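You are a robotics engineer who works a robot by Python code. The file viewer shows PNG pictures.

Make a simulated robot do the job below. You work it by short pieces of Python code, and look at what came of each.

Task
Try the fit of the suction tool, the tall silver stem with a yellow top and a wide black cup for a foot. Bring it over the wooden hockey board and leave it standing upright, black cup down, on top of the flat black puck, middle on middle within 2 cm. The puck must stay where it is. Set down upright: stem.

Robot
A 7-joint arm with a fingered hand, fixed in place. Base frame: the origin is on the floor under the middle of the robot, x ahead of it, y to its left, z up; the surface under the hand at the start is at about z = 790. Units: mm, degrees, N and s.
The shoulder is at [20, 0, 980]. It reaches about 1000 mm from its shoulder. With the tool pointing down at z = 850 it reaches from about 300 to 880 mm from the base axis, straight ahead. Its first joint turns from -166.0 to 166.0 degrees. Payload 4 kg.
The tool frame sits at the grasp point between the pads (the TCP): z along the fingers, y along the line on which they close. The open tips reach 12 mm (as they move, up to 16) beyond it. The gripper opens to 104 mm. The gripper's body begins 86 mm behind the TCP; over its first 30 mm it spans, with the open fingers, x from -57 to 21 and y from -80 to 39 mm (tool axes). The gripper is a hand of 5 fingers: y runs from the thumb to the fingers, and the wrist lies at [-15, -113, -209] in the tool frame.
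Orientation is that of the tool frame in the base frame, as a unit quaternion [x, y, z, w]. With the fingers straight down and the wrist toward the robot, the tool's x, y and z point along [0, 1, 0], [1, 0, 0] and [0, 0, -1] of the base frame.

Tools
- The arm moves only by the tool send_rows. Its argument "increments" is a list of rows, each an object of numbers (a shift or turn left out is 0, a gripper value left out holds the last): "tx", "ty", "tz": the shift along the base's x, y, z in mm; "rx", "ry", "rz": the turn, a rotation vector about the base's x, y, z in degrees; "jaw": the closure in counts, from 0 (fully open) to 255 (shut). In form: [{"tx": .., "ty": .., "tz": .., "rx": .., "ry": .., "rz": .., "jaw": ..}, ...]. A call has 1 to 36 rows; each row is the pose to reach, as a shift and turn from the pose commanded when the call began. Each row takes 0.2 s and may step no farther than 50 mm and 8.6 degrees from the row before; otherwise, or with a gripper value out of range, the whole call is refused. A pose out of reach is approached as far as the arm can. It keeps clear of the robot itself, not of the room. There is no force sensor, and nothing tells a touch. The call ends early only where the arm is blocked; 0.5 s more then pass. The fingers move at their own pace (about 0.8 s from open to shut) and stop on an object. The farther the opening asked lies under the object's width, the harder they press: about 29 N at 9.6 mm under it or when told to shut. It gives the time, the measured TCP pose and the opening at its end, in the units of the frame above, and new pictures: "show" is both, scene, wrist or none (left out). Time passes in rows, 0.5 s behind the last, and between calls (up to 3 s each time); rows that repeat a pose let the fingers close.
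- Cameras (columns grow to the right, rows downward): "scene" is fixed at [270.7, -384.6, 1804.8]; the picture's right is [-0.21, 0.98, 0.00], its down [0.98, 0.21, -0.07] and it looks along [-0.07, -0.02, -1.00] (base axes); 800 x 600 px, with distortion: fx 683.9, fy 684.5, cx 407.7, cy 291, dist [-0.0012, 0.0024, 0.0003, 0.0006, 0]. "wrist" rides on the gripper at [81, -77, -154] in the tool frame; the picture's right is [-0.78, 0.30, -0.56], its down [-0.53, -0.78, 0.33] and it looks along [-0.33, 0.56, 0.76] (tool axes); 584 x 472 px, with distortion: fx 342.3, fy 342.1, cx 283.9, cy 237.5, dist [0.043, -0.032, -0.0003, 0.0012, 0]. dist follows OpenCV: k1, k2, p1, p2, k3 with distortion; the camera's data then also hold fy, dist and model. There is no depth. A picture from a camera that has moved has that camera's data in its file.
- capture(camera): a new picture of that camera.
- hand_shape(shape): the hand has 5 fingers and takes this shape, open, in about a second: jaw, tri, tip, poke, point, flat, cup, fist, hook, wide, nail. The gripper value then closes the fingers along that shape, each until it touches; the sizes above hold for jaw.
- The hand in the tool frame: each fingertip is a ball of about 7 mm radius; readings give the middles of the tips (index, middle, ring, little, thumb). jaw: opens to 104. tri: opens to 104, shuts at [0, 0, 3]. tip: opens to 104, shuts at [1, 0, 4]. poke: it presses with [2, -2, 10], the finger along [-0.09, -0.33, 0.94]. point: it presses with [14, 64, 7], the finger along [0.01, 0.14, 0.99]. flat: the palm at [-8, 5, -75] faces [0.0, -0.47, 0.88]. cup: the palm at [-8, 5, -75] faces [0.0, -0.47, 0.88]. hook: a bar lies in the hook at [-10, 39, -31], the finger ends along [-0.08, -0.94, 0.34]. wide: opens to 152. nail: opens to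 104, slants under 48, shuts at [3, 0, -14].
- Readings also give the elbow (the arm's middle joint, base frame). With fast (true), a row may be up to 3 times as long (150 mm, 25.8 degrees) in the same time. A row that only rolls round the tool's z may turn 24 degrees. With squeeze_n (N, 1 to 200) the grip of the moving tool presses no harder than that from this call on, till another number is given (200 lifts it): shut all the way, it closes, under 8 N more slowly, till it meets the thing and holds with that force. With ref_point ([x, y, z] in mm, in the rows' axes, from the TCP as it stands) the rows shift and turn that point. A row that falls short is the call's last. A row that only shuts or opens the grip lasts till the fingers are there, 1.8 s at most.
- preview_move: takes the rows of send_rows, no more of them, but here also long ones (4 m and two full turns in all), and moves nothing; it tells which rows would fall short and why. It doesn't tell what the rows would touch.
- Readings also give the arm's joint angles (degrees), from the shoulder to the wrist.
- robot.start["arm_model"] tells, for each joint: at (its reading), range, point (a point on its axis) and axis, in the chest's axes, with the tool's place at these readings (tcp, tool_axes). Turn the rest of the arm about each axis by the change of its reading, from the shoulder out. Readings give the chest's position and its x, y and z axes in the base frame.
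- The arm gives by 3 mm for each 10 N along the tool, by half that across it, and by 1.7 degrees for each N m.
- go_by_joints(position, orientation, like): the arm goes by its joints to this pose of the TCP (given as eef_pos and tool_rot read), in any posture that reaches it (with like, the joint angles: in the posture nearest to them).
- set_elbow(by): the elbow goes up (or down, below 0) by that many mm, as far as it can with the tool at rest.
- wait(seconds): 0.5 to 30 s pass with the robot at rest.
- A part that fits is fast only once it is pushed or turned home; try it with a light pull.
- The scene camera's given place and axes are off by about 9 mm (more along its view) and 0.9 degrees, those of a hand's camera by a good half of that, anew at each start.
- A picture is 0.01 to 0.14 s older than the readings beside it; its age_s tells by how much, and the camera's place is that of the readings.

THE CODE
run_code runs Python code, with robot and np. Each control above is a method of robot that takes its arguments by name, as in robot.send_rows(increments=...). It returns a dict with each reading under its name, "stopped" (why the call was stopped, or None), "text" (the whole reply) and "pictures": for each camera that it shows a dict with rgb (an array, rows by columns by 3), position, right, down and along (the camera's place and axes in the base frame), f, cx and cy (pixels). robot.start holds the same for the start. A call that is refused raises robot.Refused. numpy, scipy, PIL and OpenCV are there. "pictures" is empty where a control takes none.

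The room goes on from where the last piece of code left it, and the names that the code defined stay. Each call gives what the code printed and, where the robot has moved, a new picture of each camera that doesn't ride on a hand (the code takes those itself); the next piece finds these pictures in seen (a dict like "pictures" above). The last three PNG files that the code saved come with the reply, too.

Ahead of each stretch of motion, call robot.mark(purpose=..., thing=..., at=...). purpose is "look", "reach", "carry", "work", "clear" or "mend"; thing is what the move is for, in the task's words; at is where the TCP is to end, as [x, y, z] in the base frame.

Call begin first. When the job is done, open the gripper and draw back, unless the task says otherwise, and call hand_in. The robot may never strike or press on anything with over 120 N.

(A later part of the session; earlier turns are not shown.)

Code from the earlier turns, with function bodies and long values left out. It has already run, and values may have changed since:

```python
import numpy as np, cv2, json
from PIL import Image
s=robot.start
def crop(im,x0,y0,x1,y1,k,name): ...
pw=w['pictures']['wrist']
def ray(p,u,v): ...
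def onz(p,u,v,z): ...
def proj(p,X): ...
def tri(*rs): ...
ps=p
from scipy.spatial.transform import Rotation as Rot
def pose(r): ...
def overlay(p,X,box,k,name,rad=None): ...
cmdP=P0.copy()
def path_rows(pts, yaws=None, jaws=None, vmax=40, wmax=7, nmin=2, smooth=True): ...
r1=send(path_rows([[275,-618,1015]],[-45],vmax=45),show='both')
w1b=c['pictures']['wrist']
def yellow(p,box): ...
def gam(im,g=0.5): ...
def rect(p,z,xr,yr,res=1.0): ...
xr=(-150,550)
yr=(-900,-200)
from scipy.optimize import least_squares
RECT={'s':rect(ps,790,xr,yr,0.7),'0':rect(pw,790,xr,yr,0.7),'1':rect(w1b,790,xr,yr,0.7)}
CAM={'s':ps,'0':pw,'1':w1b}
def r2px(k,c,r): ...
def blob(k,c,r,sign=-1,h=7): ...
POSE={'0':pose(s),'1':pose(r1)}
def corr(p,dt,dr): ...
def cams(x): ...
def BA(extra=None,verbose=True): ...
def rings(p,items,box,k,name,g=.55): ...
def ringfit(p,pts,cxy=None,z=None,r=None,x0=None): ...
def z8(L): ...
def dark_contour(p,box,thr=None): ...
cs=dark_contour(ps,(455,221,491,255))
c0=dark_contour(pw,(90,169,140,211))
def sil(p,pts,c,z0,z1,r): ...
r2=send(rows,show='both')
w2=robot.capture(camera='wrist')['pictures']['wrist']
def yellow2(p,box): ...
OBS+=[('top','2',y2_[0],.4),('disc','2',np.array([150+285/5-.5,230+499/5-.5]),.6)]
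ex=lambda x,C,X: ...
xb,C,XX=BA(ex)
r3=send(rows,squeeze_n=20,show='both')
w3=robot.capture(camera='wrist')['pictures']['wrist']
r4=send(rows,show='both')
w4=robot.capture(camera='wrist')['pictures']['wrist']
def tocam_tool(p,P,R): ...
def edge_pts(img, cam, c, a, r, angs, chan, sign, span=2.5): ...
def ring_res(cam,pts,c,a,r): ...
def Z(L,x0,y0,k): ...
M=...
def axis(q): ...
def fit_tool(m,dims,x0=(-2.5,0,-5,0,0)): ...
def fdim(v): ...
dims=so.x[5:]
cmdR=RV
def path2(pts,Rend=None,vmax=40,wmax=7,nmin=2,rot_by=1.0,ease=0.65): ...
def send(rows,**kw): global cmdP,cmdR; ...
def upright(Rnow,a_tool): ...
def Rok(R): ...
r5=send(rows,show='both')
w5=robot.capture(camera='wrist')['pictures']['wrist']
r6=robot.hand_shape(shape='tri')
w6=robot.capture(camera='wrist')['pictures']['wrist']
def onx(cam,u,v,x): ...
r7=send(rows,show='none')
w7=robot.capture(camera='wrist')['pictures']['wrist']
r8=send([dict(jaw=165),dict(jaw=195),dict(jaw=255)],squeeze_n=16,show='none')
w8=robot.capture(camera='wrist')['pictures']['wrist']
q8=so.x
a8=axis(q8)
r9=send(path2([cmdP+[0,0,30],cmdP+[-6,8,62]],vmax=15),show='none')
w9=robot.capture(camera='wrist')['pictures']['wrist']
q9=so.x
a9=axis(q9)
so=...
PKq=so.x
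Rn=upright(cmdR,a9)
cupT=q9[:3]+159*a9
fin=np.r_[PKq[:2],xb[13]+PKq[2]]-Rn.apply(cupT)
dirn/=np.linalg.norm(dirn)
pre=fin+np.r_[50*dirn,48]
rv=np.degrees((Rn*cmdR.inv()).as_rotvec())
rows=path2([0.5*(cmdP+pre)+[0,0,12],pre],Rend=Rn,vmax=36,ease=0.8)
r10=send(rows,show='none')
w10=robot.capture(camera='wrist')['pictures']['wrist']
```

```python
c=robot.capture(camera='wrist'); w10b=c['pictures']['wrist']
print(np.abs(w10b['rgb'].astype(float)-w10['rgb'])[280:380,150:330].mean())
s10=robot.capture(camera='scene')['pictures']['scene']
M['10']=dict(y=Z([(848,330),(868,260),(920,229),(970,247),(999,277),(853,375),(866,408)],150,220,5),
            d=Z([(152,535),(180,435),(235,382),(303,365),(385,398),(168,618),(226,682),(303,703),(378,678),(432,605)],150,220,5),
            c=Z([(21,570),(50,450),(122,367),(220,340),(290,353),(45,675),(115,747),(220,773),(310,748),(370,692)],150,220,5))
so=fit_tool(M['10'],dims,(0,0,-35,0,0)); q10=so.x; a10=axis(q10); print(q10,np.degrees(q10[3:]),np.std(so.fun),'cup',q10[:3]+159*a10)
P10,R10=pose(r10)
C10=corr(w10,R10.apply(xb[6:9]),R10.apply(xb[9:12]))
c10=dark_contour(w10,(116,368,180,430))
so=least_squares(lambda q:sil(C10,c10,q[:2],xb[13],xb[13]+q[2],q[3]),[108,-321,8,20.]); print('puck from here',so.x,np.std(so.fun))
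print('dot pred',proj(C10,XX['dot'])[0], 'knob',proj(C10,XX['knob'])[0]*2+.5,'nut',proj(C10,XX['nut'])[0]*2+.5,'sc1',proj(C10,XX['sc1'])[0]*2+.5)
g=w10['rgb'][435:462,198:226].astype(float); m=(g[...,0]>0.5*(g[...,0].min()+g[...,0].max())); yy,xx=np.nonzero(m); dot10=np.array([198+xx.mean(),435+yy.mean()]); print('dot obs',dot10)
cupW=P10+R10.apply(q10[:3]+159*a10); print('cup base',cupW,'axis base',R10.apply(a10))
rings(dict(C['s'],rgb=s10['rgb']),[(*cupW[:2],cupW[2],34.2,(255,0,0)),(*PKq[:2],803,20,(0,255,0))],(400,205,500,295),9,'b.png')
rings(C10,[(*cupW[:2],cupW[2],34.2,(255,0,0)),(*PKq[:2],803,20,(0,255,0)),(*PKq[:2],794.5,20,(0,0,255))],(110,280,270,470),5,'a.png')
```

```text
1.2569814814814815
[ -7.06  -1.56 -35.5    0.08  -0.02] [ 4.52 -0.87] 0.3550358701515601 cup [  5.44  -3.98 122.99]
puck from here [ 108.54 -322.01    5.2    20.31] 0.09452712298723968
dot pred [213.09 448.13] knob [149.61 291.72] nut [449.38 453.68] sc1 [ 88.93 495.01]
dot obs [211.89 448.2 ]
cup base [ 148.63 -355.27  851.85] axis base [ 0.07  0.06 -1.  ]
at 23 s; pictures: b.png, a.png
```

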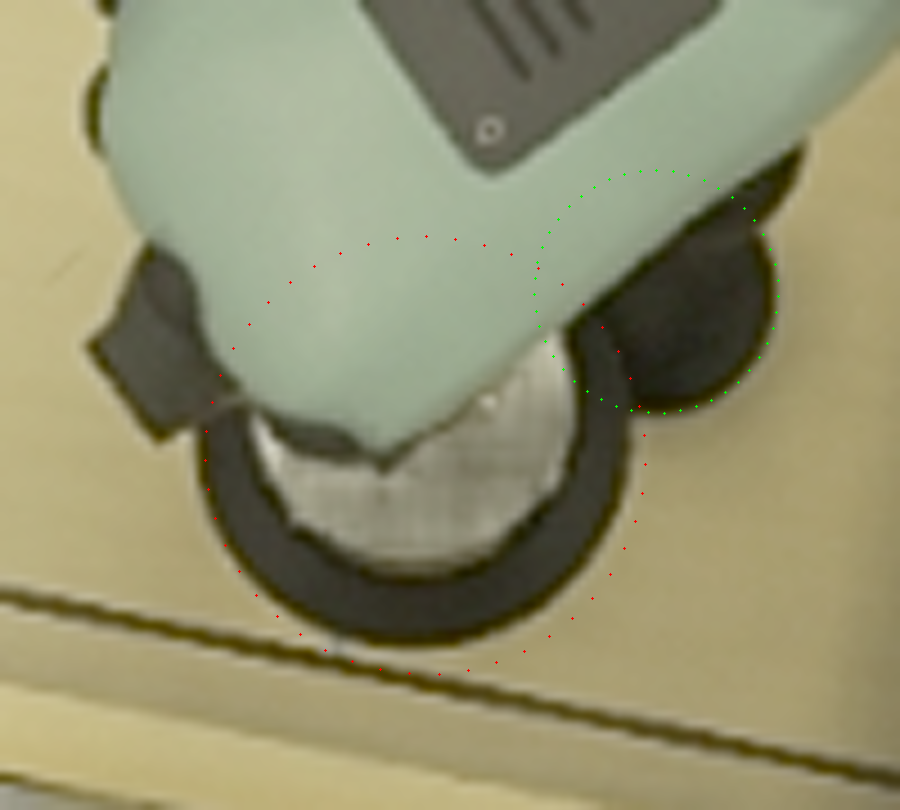

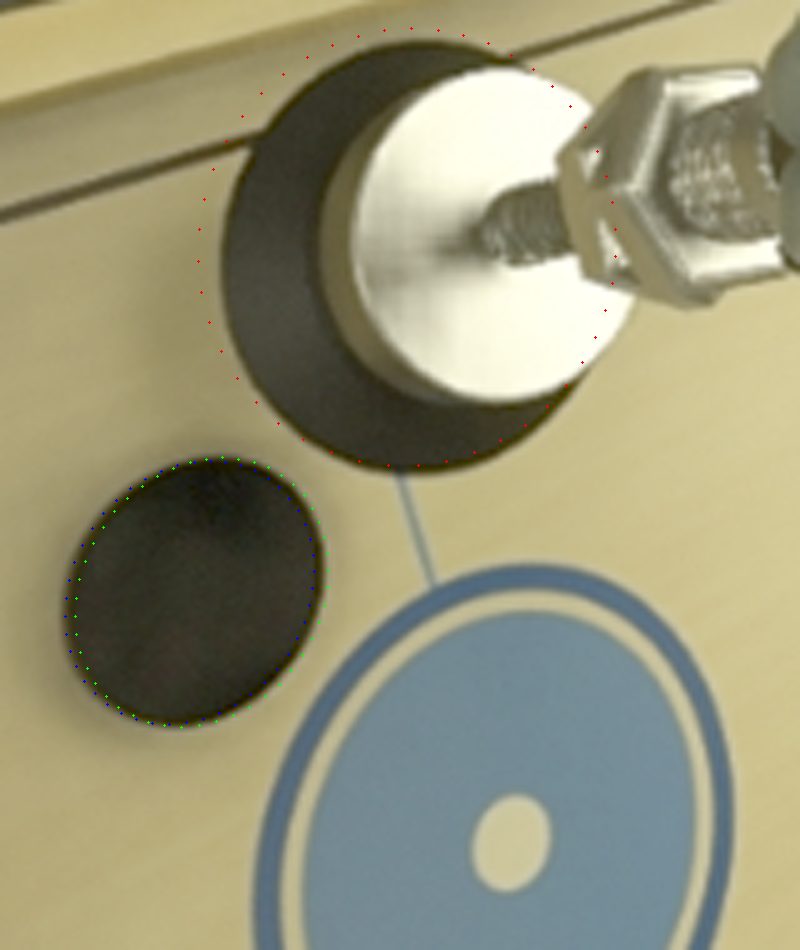

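```python
np.set_printoptions(precision=4,suppress=True)
for nm,w_,r_ in (('0',pw,s),('1',w1b,r1),('2',w2,r2),('3',w3,r3),('4',w4,r4),('5',w5,r5),('6',w6,r6),('7',w7,r7),('8',w8,r8),('9',w9,r9),('10',w10,r10),('10b',w10b,r10)):
    t=tocam_tool(w_,*pose(r_)); print(nm,t['position'],t['along'],t['right'])
print(r10['tool_rot'],cmdR.as_quat())
def fit_base(cam,m,x0,extra=None):
    ry,hd,rd,hc,rc=dims
    def f(q):
        a=np.array([q[3],q[4],-1.]); a/=np.linalg.norm(a); c=q[:3]
        o=np.r_[ring_res(cam,m['y'],c,a,ry),ring_res(cam,m['d'],c+hd*a,a,rd),ring_res(cam,m['c'],c+hc*a,a,rc)]
        if extra: o=np.r_[o,extra(c,a)]
        return o
    so=least_squares(f,np.array(x0,float)); q=so.x; a=np.array([q[3],q[4],-1.]); a/=np.linalg.norm(a)
    return q[:3],a,so.fun
t_,a_,f_=fit_base(C10,M['10'],[140,-360,1010,0,0]); print(t_,a_,t_+159*a_,f_)
scup=Z([(197,440),(212,515),(255,585),(320,630),(410,647),(500,628),(570,580),(618,505),(631,440)],400,205,9)
t_,a_,f_=fit_base(C10,M['10'],[140,-360,1010,0,0],lambda c,a:np.array(ring_res(C['s'],scup,c+dims[3]*a,a,dims[4]))*.5); print(t_,a_,t_+159*a_,f_)
```

```text
0 [  80.5185  -75.6815 -154.4935] [-0.3356  0.5554  0.7609] [-0.7756  0.2957 -0.5578]
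1 [  80.8488  -76.4999 -153.6022] [-0.3355  0.5568  0.7599] [-0.7754  0.295  -0.5584]
2 [  81.9547  -76.108  -154.9967] [-0.3321  0.5564  0.7617] [-0.7773  0.2961 -0.555 ]
3 [  82.2287  -74.5484 -153.5994] [-0.3328  0.5553  0.7621] [-0.7776  0.2956 -0.5549]
4 [  81.0335  -75.8984 -153.8978] [-0.3338  0.5556  0.7615] [-0.7765  0.2959 -0.5562]
5 [  81.3423  -75.9468 -155.393 ] [-0.335   0.5533  0.7627] [-0.7761  0.2968 -0.5562]
6 [  81.1191  -75.1832 -156.3348] [-0.3353  0.5538  0.7621] [-0.7756  0.297  -0.557 ]
7 [  80.7659  -75.5477 -153.904 ] [-0.3336  0.5551  0.762 ] [-0.777   0.2956 -0.5557]
8 [  80.8366  -75.6184 -153.9044] [-0.3339  0.555   0.7619] [-0.7769  0.2955 -0.5559]
9 [  81.543   -75.7576 -154.406 ] [-0.3351  0.5539  0.7621] [-0.7762  0.296  -0.5566]
10 [  78.4561  -75.6387 -153.2175] [-0.3316  0.5554  0.7625] [-0.777   0.2976 -0.5547]
10b [  78.4561  -75.6387 -153.2175] [-0.3316  0.5554  0.7625] [-0.777   0.2976 -0.5547]
[0.924, 0.381, 0.012, 0.009] [0.9238 0.3826 0.0125 0.0086]
[ 134.7376 -367.2842 1008.2058] [ 0.0729  0.0599 -0.9955] [ 146.3249 -357.7622  849.9147] [ 0.0995  0.3006  0.2128 -0.2698 -0.7503 -0.2202 -0.8148 -0.0078  0.2777
  0.4865  0.4594 -0.144   0.3964  0.2785  0.2825  0.3528 -0.257  -0.5143
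 -0.4032  0.4016  0.0365 -0.0071  0.0393 -0.1671 -0.2489  0.3305  0.2846]
[ 134.728  -367.149  1008.3542] [ 0.0721  0.059  -0.9956] [ 146.1996 -357.7629  850.0466] [ 0.0889  0.2967  0.2103 -0.2827 -0.7751 -0.2329 -0.8278  0.0386  0.3645
  0.5818  0.5363 -0.1283  0.3975  0.2278  0.1852  0.2234 -0.3895 -0.4567
 -0.3006  0.5173  0.1283  0.0431  0.0433 -0.2195 -0.3621  0.1773  0.116
 -0.2782 -0.4022 -0.3365 -0.467  -0.7517 -0.7616 -0.5858 -0.28   -0.0421]
at 23 s; pictures: none, as the robot has not moved
```

```python
np.set_printoptions(precision=2,suppress=True)
CAM['10']=w10; POSE['10']=pose(r10); RECT['10']=rect(w10,790,xr,yr,0.7)
Image.fromarray(gam(RECT['10'],.6)).save('a.png')
crop(gam(w10['rgb'],.45),115,362,183,432,12,'b.png')
```

```text
at 23 s; pictures: a.png, b.png
```

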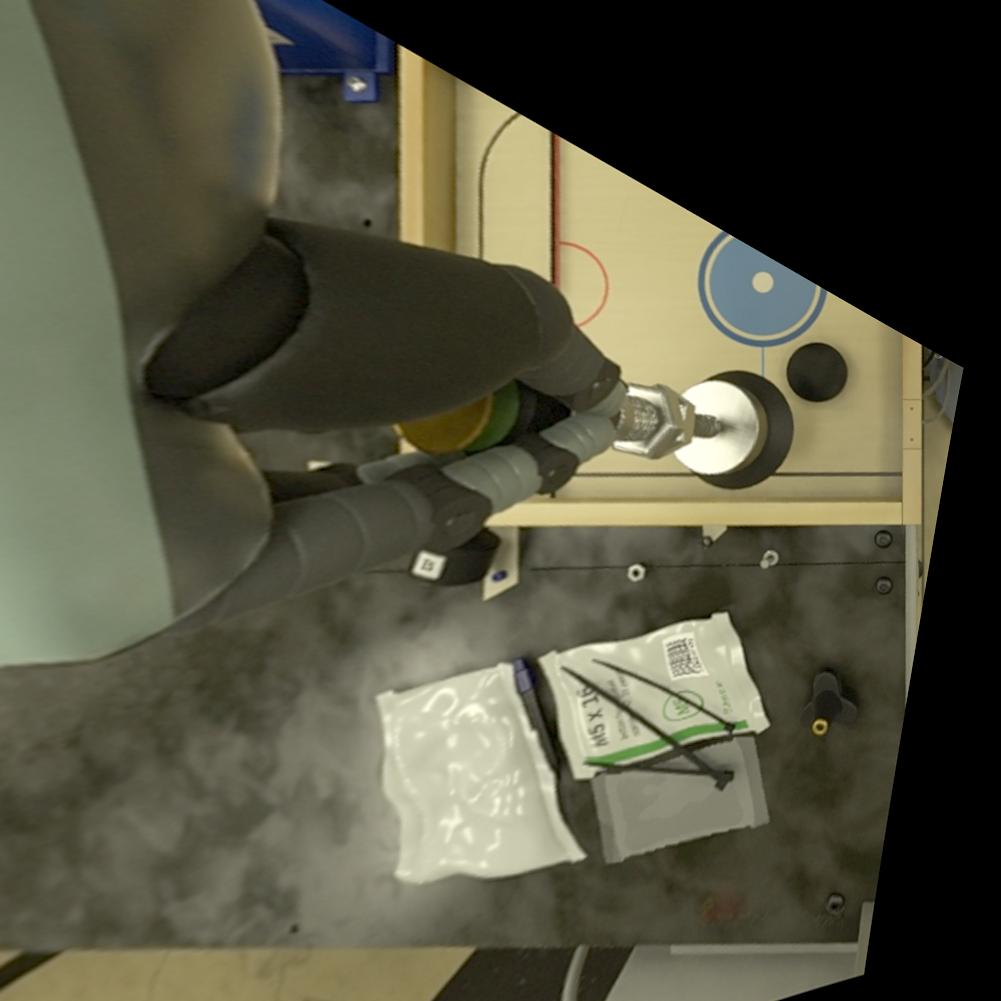

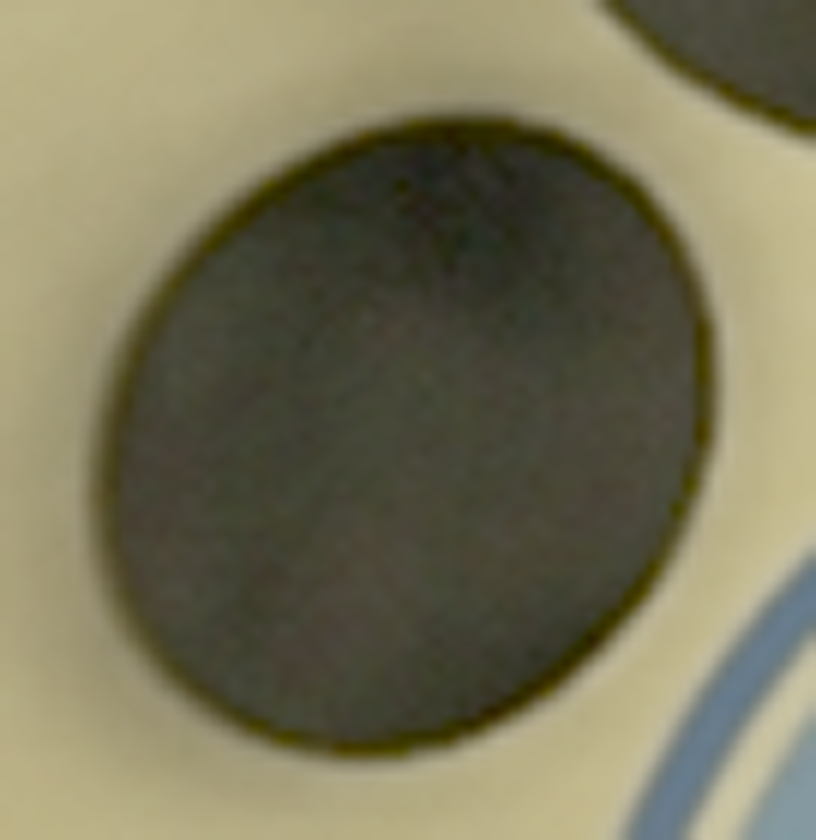

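```python
OBS=[o for o in OBS if o[1]!='10']
for n,(c_,r_),rf in (('dot',(763,282),2),('h9',(294,929),1),('sc1',(884,585),0),('sc2',(836,903),0),('nut',(637,572),0),('B',(428,565),0),('knob',(820,727),0),('tp2',(483,601),0),('b4',(556,242.5),0)):
    if rf==1: c_,r_=blob('10',c_,r_)
    if rf==2: c_,r_=blob('10',c_,r_,1,16)
    OBS.append((n,'10',r2px('10',c_,r_),0.35 if rf else 0.8))
xb2,C2,XX2=BA(ex)
for n,k,uv,sg in OBS:
    e=proj(C2[k],XX2[n])[0]-uv
    if np.abs(e).max()>0.9: print(n,k,e)
so=least_squares(lambda q:np.concatenate([sil(C2[k],c_,q[:2],xb2[13],xb2[13]+q[2],q[3]) for k,c_ in (('s',cs),('0',c0),('10',c10))]),[108,-321,6,20.])
PK2=so.x; print('puck',PK2,np.std(so.fun),'top z',xb2[13]+PK2[2],'table',xb2[12])
def camB(w_,r_): 
    R=pose(r_)[1]; return corr(w_,R.apply(xb2[6:9]),R.apply(xb2[9:12]))
for k,w_,r_ in (('3',w3,r3),('6',w6,r6),('7',w7,r7),('8',w8,r8)):
    t_,a_,f_=fit_base(camB(w_,r_),M[k],[385,-682,950,0,0]); print(k,'standing: cup',t_+159*a_,'tilt',np.degrees(a_[:2]))
t10,A10,f_=fit_base(C2['10'],M['10'],[140,-360,1010,0,0]); print('now cup',t10+159*A10,np.degrees(A10[:2]))
```

```text
cost 12.59234229371665 87
[ -3.33  -1.33  -0.44   0.09  -0.6   -0.28  -0.67  -2.7    0.56   0.34
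   0.27  -0.07 790.69 793.74]
[2.65 2.52 2.26 0.14 0.15 0.13 0.96 1.25 1.54 0.1  0.12 0.13 1.56 1.54]
sc1 [ 256.63 -277.39  791.13] [1.33 1.48 2.16]
sc2 [ 477.48 -310.45  790.75] [1.6  1.63 2.14]
nut [ 245.66 -445.79  796.22] [1.11 1.4  2.04]
B [ 230.23 -552.92  830.11] [0.82 1.28 2.16]
knob [ 335.43 -314.96  821.99] [1.34 1.48 2.02]
dot [  46.17 -361.28  793.71] [1.12 1.29 1.54]
rim [ 210.1  -585.6   814.83] [0.82 1.25 1.96]
top [ 386.56 -682.37  950.23] [0.56 1.28 1.53]
disc [ 386.49 -682.31  816.75] [0.63 1.32 2.06]
puck [ 109.06 -322.26    8.9    19.94] 0.19814121093137377 top z 802.6396247936584 table 790.6873028530653
3 standing: cup [ 387.36 -684.99  789.98] tilt [-0.32  0.25]
6 standing: cup [ 384.76 -683.68  790.34] tilt [0.11 0.12]
7 standing: cup [ 384.95 -683.62  790.45] tilt [0.13 0.04]
8 standing: cup [ 381.28 -683.75  790.42] tilt [-0.09  0.01]
now cup [ 146.59 -358.47  849.97] [4.32 3.32]
at 23 s; pictures: none, as the robot has not moved
```

```python
PT=np.r_[PK2[:2],xb2[13]+PK2[2]]
cupT=cmdR.inv().apply(t10+159*A10-cmdP); aT=cmdR.inv().apply(A10)
Rn=upright(cmdR,aT); rv=np.degrees((Rn*cmdR.inv()).as_rotvec())
cup0=t10+159*A10
fin=PT-Rn.apply(cupT); print('final TCP',fin,rv)
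ul=[0.10,0.32,0.60,0.84,0.97,1,1]; uz=[0.02,0.10,0.25,0.48,0.72,0.91,1]
tgt=PT+[0,0,6]
rows=[]
for a_,b_ in zip(ul,uz):
    cup=cup0+(tgt-cup0)*np.array([a_,a_,b_]); Ri=Rot.from_rotvec(np.radians(rv*a_))*cmdR
    rows.append(dict(zip(('tx','ty','tz','rx','ry','rz'),map(float,np.r_[cup-Ri.apply(cupT)-cmdP,rv*a_]))))
pv=robot.preview_move(increments=rows)['text']; print(pv)
if pv.startswith('every row'):
    robot.mark(purpose='carry',thing='suction tool',at=fin.tolist())
    r11=send(rows,show='none')
    w11=robot.capture(camera='wrist')['pictures']['wrist']; s11=robot.capture(camera='scene')['pictures']['scene']
    crop(gam(w11['rgb'],.6),140,220,380,400,5,'a.png')
    rings(dict(C2['s'],rgb=s11['rgb']),[(*PT[:2],PT[2]+6,34.2,(255,0,0))],(425,190,525,280),9,'b.png')
```

```text
final TCP [ 114.18 -318.68  927.  ] [-3.33  4.33 -0.  ]
every row is in reach
fingertips at the last pose, as now bent (base frame): [[117.0, -311.0, 931.0], [114.0, -332.0, 929.0], [97.0, -329.0, 1000.0], [88.0, -337.0, 1006.0], [104.0, -310.0, 931.0]]
time: 25.3
eef_pos: [114.1, -319.9, 930.9]
tool_rot: [0.923, 0.382, -0.034, 0.02]
grip_width: 5.0
shape: tri
fingertips: [[5.9, -4.3, 0.5], [-11.0, 7.7, 3.2], [-25.7, -4.1, -66.3], [-36.8, -4.6, -71.2], [-0.4, -14.0, 1.8]]
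joint angles: [79.9, -12.1, -6.1, 135.8, 41.1, 30.6, -74.0]
elbow: [7.6, 79.9, 1352.7]
joints allow a turn about the tool's z of: [130.0, -150.0]
chest position: [0.3, 0.7, 980.2]
chest axes: [[1.0, 0.0, 0.0], [0.0, 1.0, 0.0], [0.0, 0.0, 1.0]]
stopped None cmd [ 114.18 -318.68  933.  ] [ 0.92  0.38 -0.03  0.02]
at 25 s; pictures: scene, a.png, b.png
```

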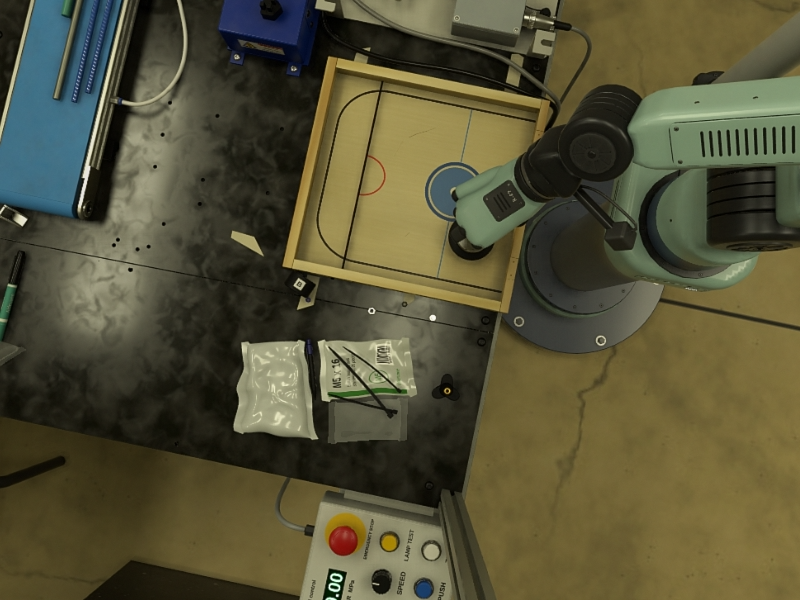

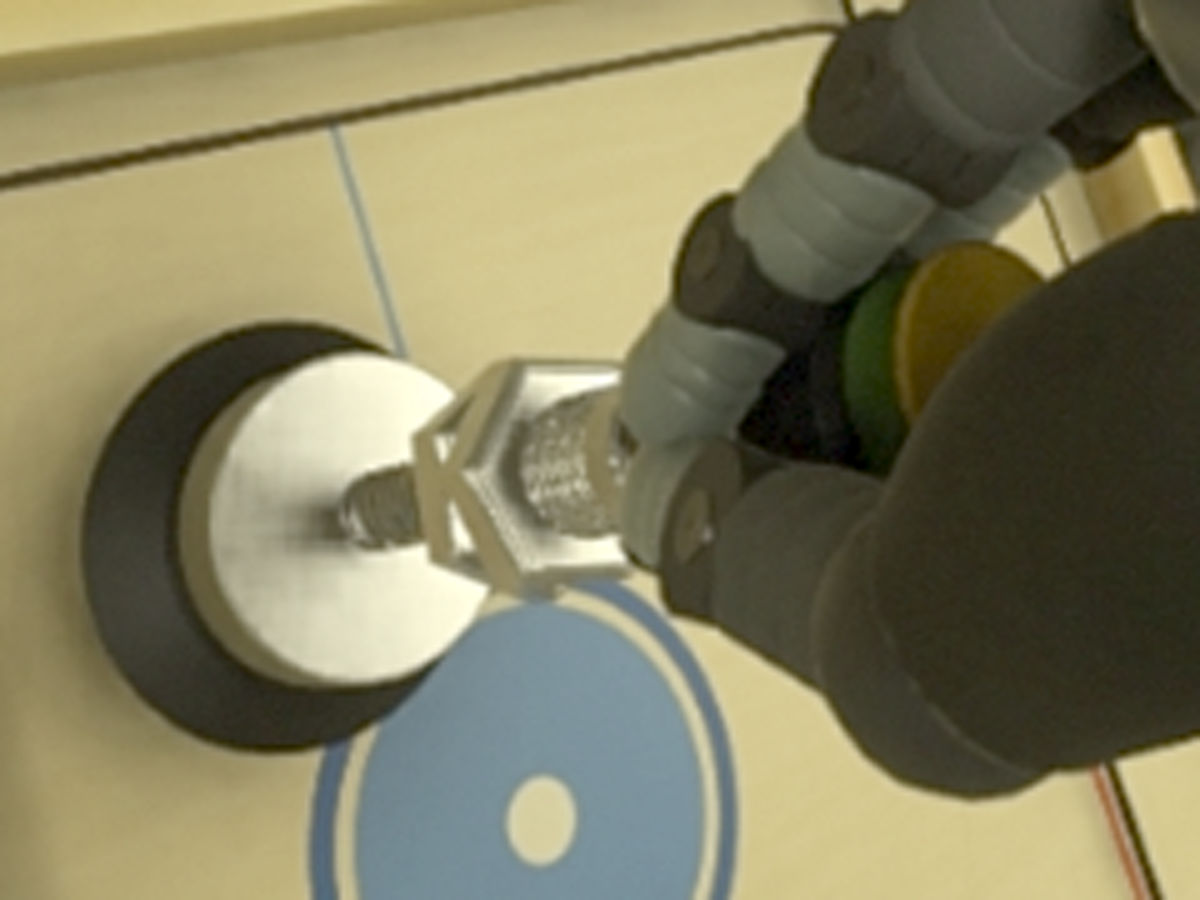

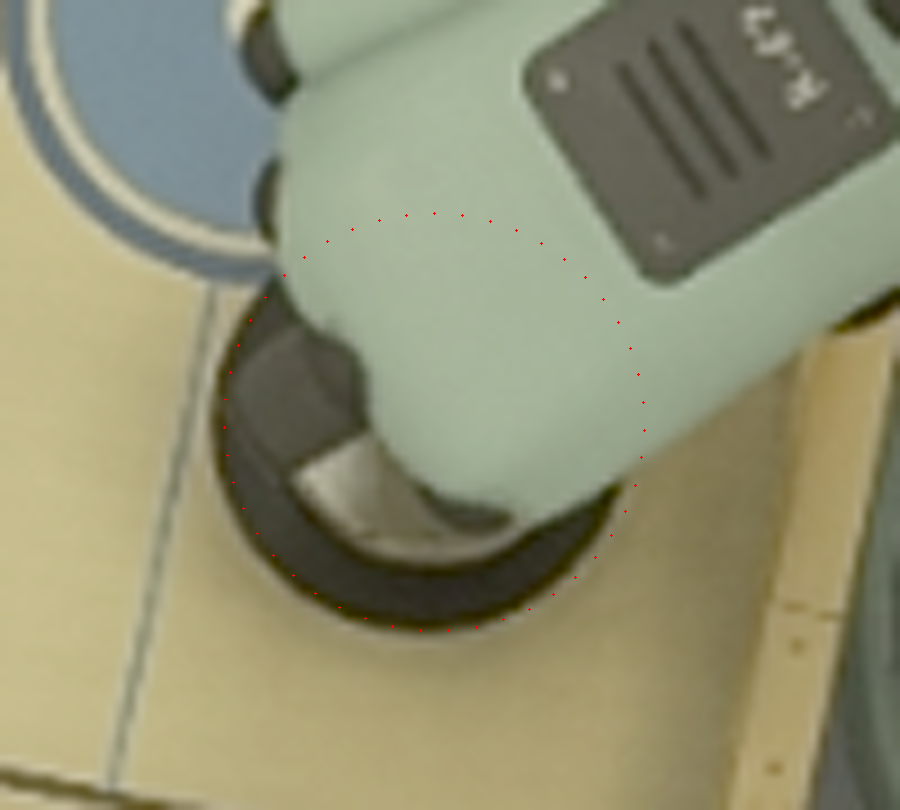

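```python
M['11']=dict(y=Z([(892,340),(912,272),(970,241),(1015,256),(1046,283),(897,385),(910,425)],140,220,5),
            d=Z([(208,520),(236,420),(292,368),(360,351),(440,381),(224,602),(282,665),(360,687),(435,661),(487,593)],140,220,5),
            c=Z([(80,550),(109,430),(182,347),(280,319),(350,333),(104,655),(174,727),(280,752),(370,727),(425,678)],140,220,5))
C11=camB(w11,r11)
t11,A11,f_=fit_base(C11,M['11'],[109,-322,965,0,0]); cup11=t11+159*A11
print('cup',cup11,'tilt',np.degrees(A11[:2]),np.std(f_),'puck top',PT)
print('dot',onz(C11,*Z([(541,820)],140,220,5)[0],xb2[13]),XX2['dot'],'b2',onz(C11,*Z([(333,118)],140,220,5)[0],xb2[13]),XX2['b2'])
```

```text
cup [ 111.22 -323.74  810.03] tilt [ 1.1  -1.42] 0.3778489283877843 puck top [ 109.06 -322.26  802.64]
dot [  47.01 -360.93  793.74] [  46.17 -361.28  793.71] b2 [ 180.29 -361.1   793.74] [ 178.73 -360.51  793.74]
at 25 s; pictures: none, as the robot has not moved
```

```python
cupn=cup11-[1.1,0,0]
cupT=cmdR.inv().apply(cupn-cmdP); aT=cmdR.inv().apply(A11)
Rn=upright(cmdR,aT); rv=np.degrees((Rn*cmdR.inv()).as_rotvec())
tgt=PT-[0,0,1.0]
rows=[]
for a_,b_ in zip([.5,1,1,1],[.2,.5,.8,1]):
    cup=cupn+(tgt-cupn)*np.array([a_,a_,b_]); Ri=Rot.from_rotvec(np.radians(rv*a_))*cmdR
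    rows.append(dict(zip(('tx','ty','tz','rx','ry','rz'),map(float,np.r_[cup-Ri.apply(cupT)-cmdP,rv*a_]))))
print(rows[-1])
robot.mark(purpose='carry',thing='suction tool',at=(tgt-Rn.apply(cupT)).tolist())
r12=send(rows,show='none')
w12=robot.capture(camera='wrist')['pictures']['wrist']; s12=robot.capture(camera='scene')['pictures']['scene']
crop(gam(w12['rgb'],.6),140,220,380,400,5,'a.png')
rings(dict(C2['s'],rgb=s12['rgb']),[(*PT[:2],PT[2],34.2,(255,0,0))],(425,190,525,280),9,'b.png')
```

```text
{'tx': 1.2938059336612753, 'ty': -1.5697706246888288, 'tz': -8.401265960858495, 'rx': 1.41892447512882, 'ry': 1.0976928932819916, 'rz': -2.0500506232132992e-15}
time: 26.7
eef_pos: [113.9, -320.5, 928.4]
tool_rot: [0.924, 0.382, -0.036, 0.007]
grip_width: 5.5
shape: tri
fingertips: [[6.0, -6.4, -0.1], [-6.5, 9.2, 2.5], [-25.7, -4.1, -66.3], [-36.8, -4.6, -71.2], [-1.6, -14.8, 1.9]]
joint angles: [80.2, -10.8, -5.1, 135.1, 39.1, 30.5, -71.5]
elbow: [6.9, 70.6, 1351.2]
joints allow a turn about the tool's z of: [120.0, -200.0]
chest position: [0.3, 0.8, 980.2]
chest axes: [[1.0, 0.0, 0.0], [0.0, 1.0, -0.0001], [0.0, 0.0001, 1.0]]
stopped None cmd [ 115.48 -320.25  924.59] [ 0.92  0.38 -0.04  0.01]
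at 27 s; pictures: scene, a.png, b.png
```

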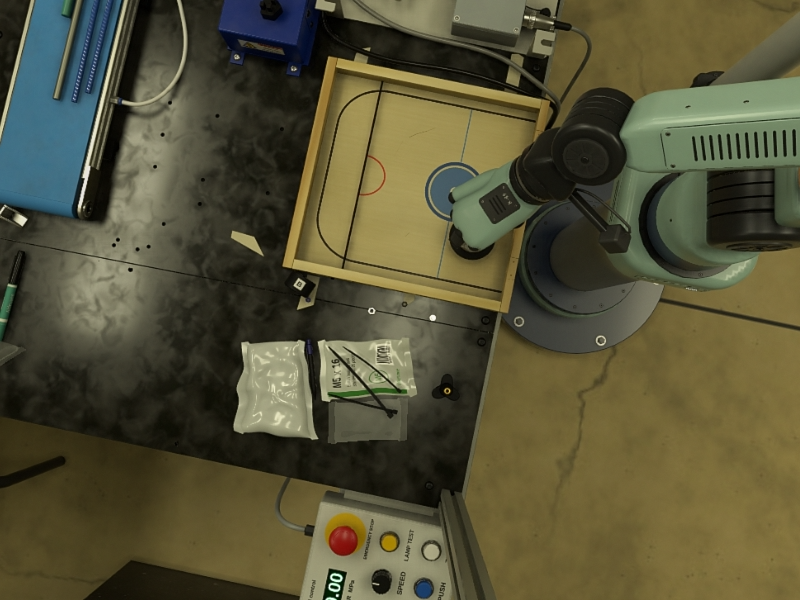

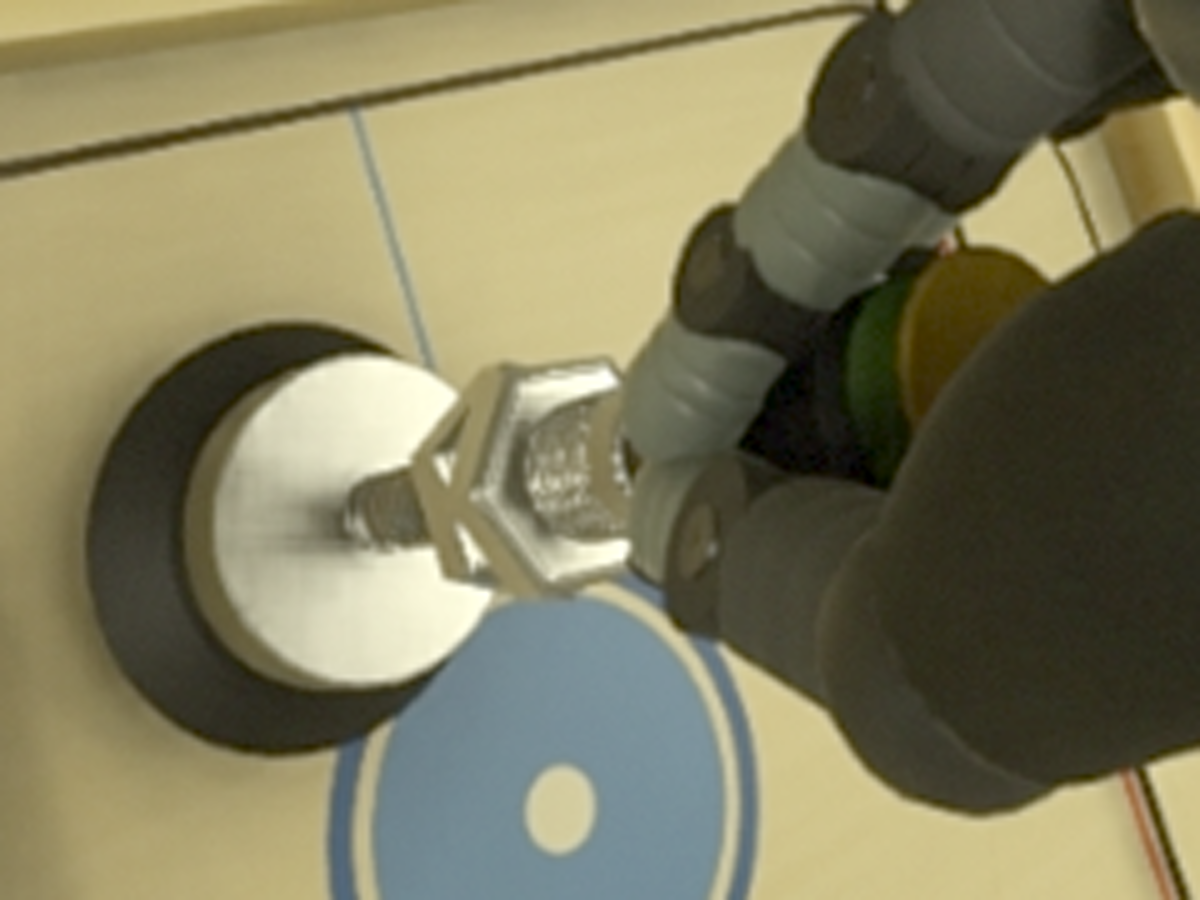

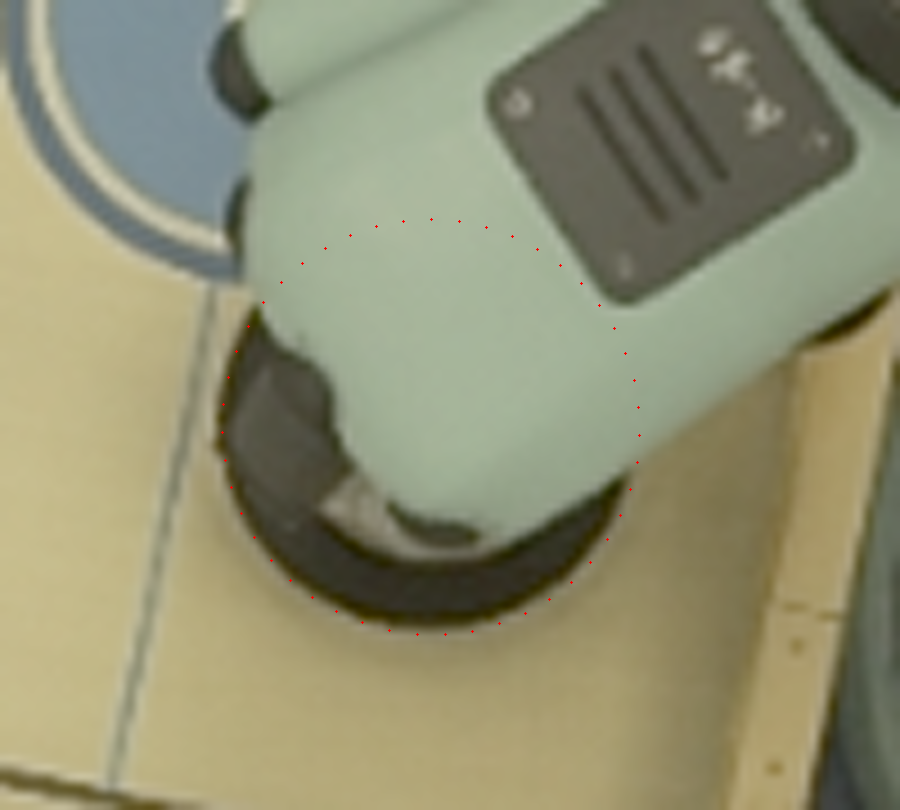

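```python
M['12']=dict(y=Z([(898,345),(918,278),(975,248),(1018,260),(1048,284),(902,390),(913,425)],140,220,5),
            d=Z([(213,522),(241,422),(297,370),(363,353),(445,384),(229,603),(287,666),(365,688),(440,662),(492,594)],140,220,5),
            c=Z([(85,550),(114,431),(187,348),(285,320),(355,334),(109,657),(179,729),(285,754),(375,728),(430,680)],140,220,5))
C12=camB(w12,r12)
t12,A12,f_=fit_base(C12,M['12'],[109,-322,965,0,0]); cup12=t12+159*A12
print('cup',cup12,'tilt',np.degrees(A12[:2]),np.std(f_),'puck top',PT)
print('dot',onz(C12,*Z([(560,809)],140,220,5)[0],xb2[13]),XX2['dot'],'b2',onz(C12,*Z([(353,103)],140,220,5)[0],xb2[13]),XX2['b2'])
print('cam z change',w12['position']-w11['position'], 'tcp from cam',w12['position']-pose(r12)[1].apply([81,-75.7,-154.3]),w11['position']-pose(r11)[1].apply([81,-75.7,-154.3]))
print('top in tool',pose(r12)[1].inv().apply(t12-pose(r12)[0]))
```

```text
cup [ 110.24 -321.97  805.81] tilt [ 0.31 -0.28] 0.3641312501820086 puck top [ 109.06 -322.26  802.64]
dot [  47.48 -359.81  793.74] [  46.17 -361.28  793.71] b2 [ 180.26 -359.88  793.74] [ 178.73 -360.51  793.74]
cam z change [ 4.  -4.  -2.1] tcp from cam [ 116.12 -319.84  927.83] [ 114.33 -319.19  932.43]
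top in tool [ -6.27  -3.23 -36.  ]
at 27 s; pictures: none, as the robot has not moved
```

```python
END=np.array([70,-375,1055.])
robot.mark(purpose='clear',thing='suction tool',at=END.tolist())
up=path2([cmdP+[0,0,40],cmdP+[-2,-2,78],END],vmax=26)
for r_ in up: r_['jaw']=int(np.clip(1-(r_['tz']-30)/70,0,1)*95)
rows=[dict(jaw=215),dict(jaw=170),dict(jaw=95)]+up
print([(round(r_.get('tx',0)),round(r_.get('ty',0)),round(r_.get('tz',0)),r_['jaw']) for r_ in rows])
pv=robot.preview_move(increments=rows)['text']; print(pv)
if pv.startswith('every row'):
    r13=send(rows,show='none')
    w13=robot.capture(camera='wrist')['pictures']['wrist']; s13=robot.capture(camera='scene')['pictures']['scene']
    Image.fromarray(cv2.resize(gam(w13['rgb'],.8),None,fx=2,fy=2,interpolation=cv2.INTER_CUBIC)).save('w.png')
    rings(dict(C2['s'],rgb=s13['rgb']),[(*PT[:2],805,34.2,(255,0,0)),(*PT[:2],805+159,13.6,(0,255,0))],(430,185,530,275),9,'b.png')
```

```text
[(0, 0, 0, 215), (0, 0, 0, 170), (0, 0, 0, 95), (0, 0, 10, 95), (0, 0, 25, 95), (0, 0, 46, 73), (-1, -1, 71, 39), (-5, -5, 91, 12), (-14, -17, 107, 0), (-27, -32, 119, 0), (-38, -45, 127, 0), (-45, -55, 130, 0)]
every row is in reach
fingertips at the last pose, as now bent (base frame): [[70.0, -367.0, 1054.0], [71.0, -386.0, 1052.0], [54.0, -387.0, 1122.0], [45.0, -395.0, 1128.0], [59.0, -365.0, 1053.0]]
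time: 31.3
eef_pos: [68.5, -373.8, 1053.9]
tool_rot: [0.923, 0.383, -0.035, 0.005]
grip_width: 103.6
shape: tri
fingertips: [[9.3, 59.0, 2.2], [-8.0, 59.4, 4.1], [-24.7, -6.8, -54.8], [-35.6, -8.0, -62.3], [-0.4, -58.7, 1.7]]
joint angles: [86.2, -11.0, -7.9, 114.2, 28.8, 52.9, -63.5]
elbow: [16.0, 73.6, 1351.3]
joints allow a turn about the tool's z of: [120.0, -140.0]
chest position: [0.3, 0.7, 980.2]
chest axes: [[1.0, 0.0, 0.0], [0.0, 1.0, 0.0], [0.0, 0.0, 1.0]]
stopped None cmd [  70. -375. 1055.] [ 0.92  0.38 -0.04  0.01]
at 31 s; pictures: scene, w.png, b.png
```

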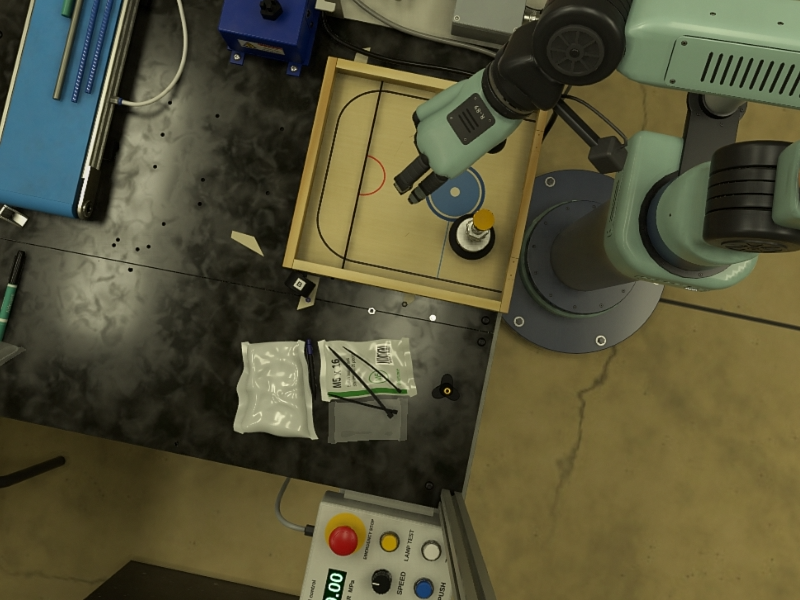

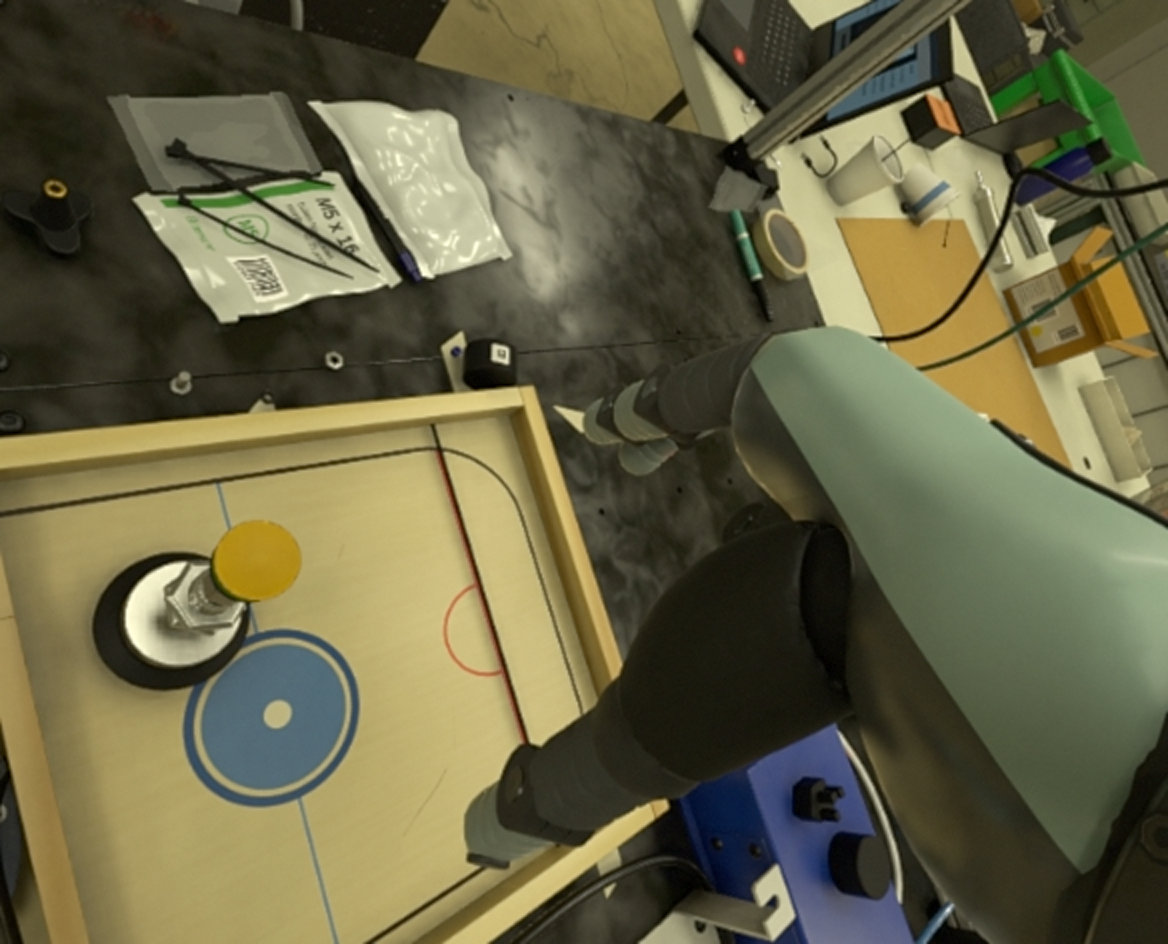

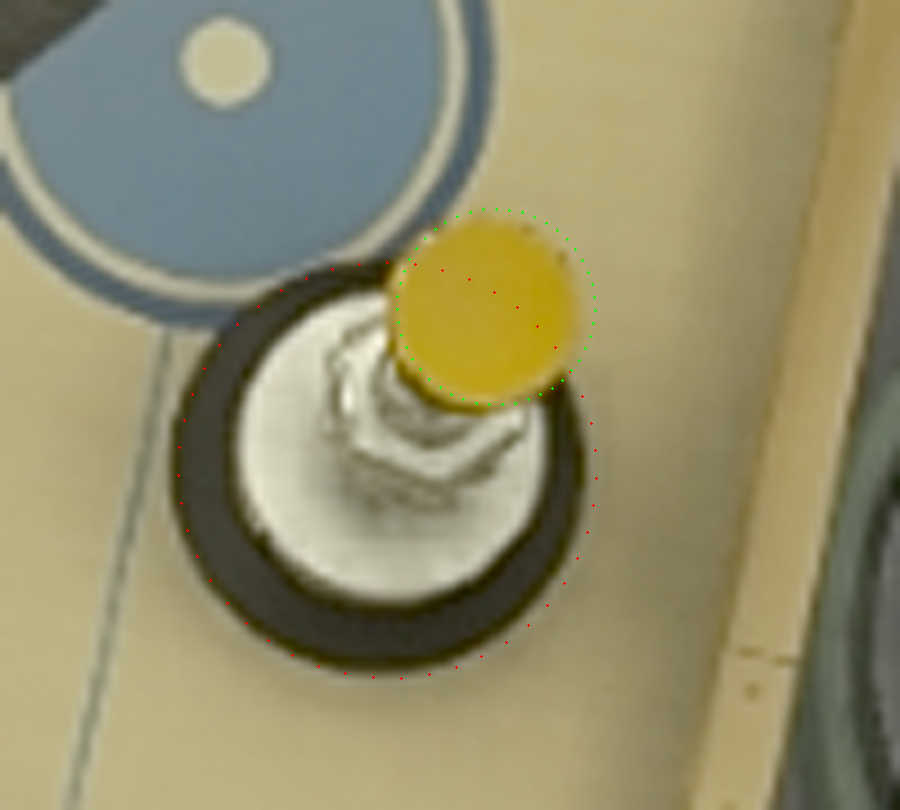

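```python
C13=camB(w13,r13); S13=dict(C2['s'],rgb=s13['rgb'])
yw=yellow2(w13,(98,252,160,308)); ysn=Z([(485,313)],430,185,9)[0]
top=tri(ray(C13,*yw[0]),ray(S13,*ysn)); print('top',top,'-> foot z',top[0][2]-(XX2['top'][2]-xb2[12]),'floor',xb2[13])
sc=Z([(170,470),(195,370),(275,285),(195,570),(275,650),(378,675),(480,647),(560,570),(586,465),(570,385)],430,185,9)
so=least_squares(lambda q:ring_res(S13,sc,np.r_[q[:2],804.],np.array([0,0,1.]),q[2]),[109,-322,34.]); print('cup',so.x,'off puck',np.linalg.norm(so.x[:2]-PT[:2]))
d=np.abs(s13['rgb'].astype(float)-ps['rgb']).max(2)
Image.fromarray(np.clip(d*3,0,255).astype(np.uint8)).save('a.png')
```

```text
top (array([ 110.09, -322.98,  960.98]), [0.6299777335339447, 0.6299777335338281]) -> foot z 801.4367973126527 floor 793.7367831600166
cup [ 108.77 -323.88   34.17] off puck 1.642624909817074
at 31 s; pictures: a.png
```

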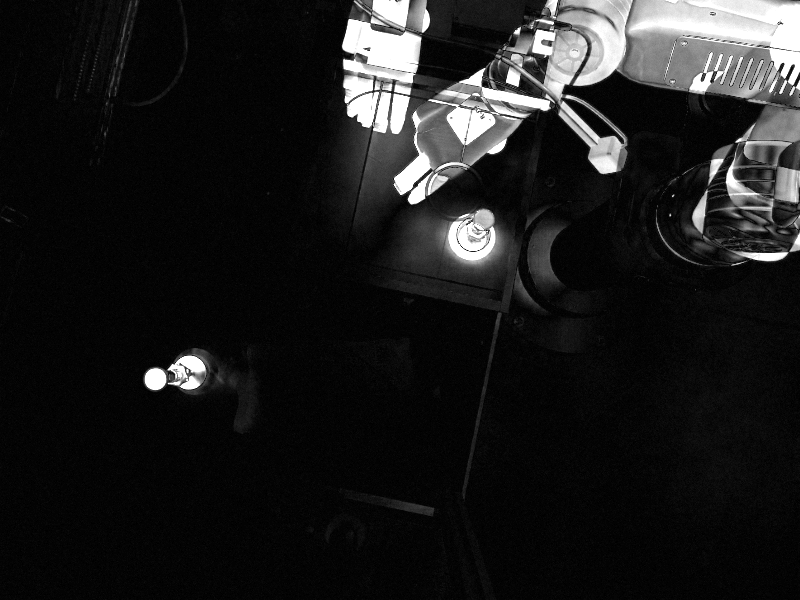

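Request:
hand_in()

```text
Handed in.
```

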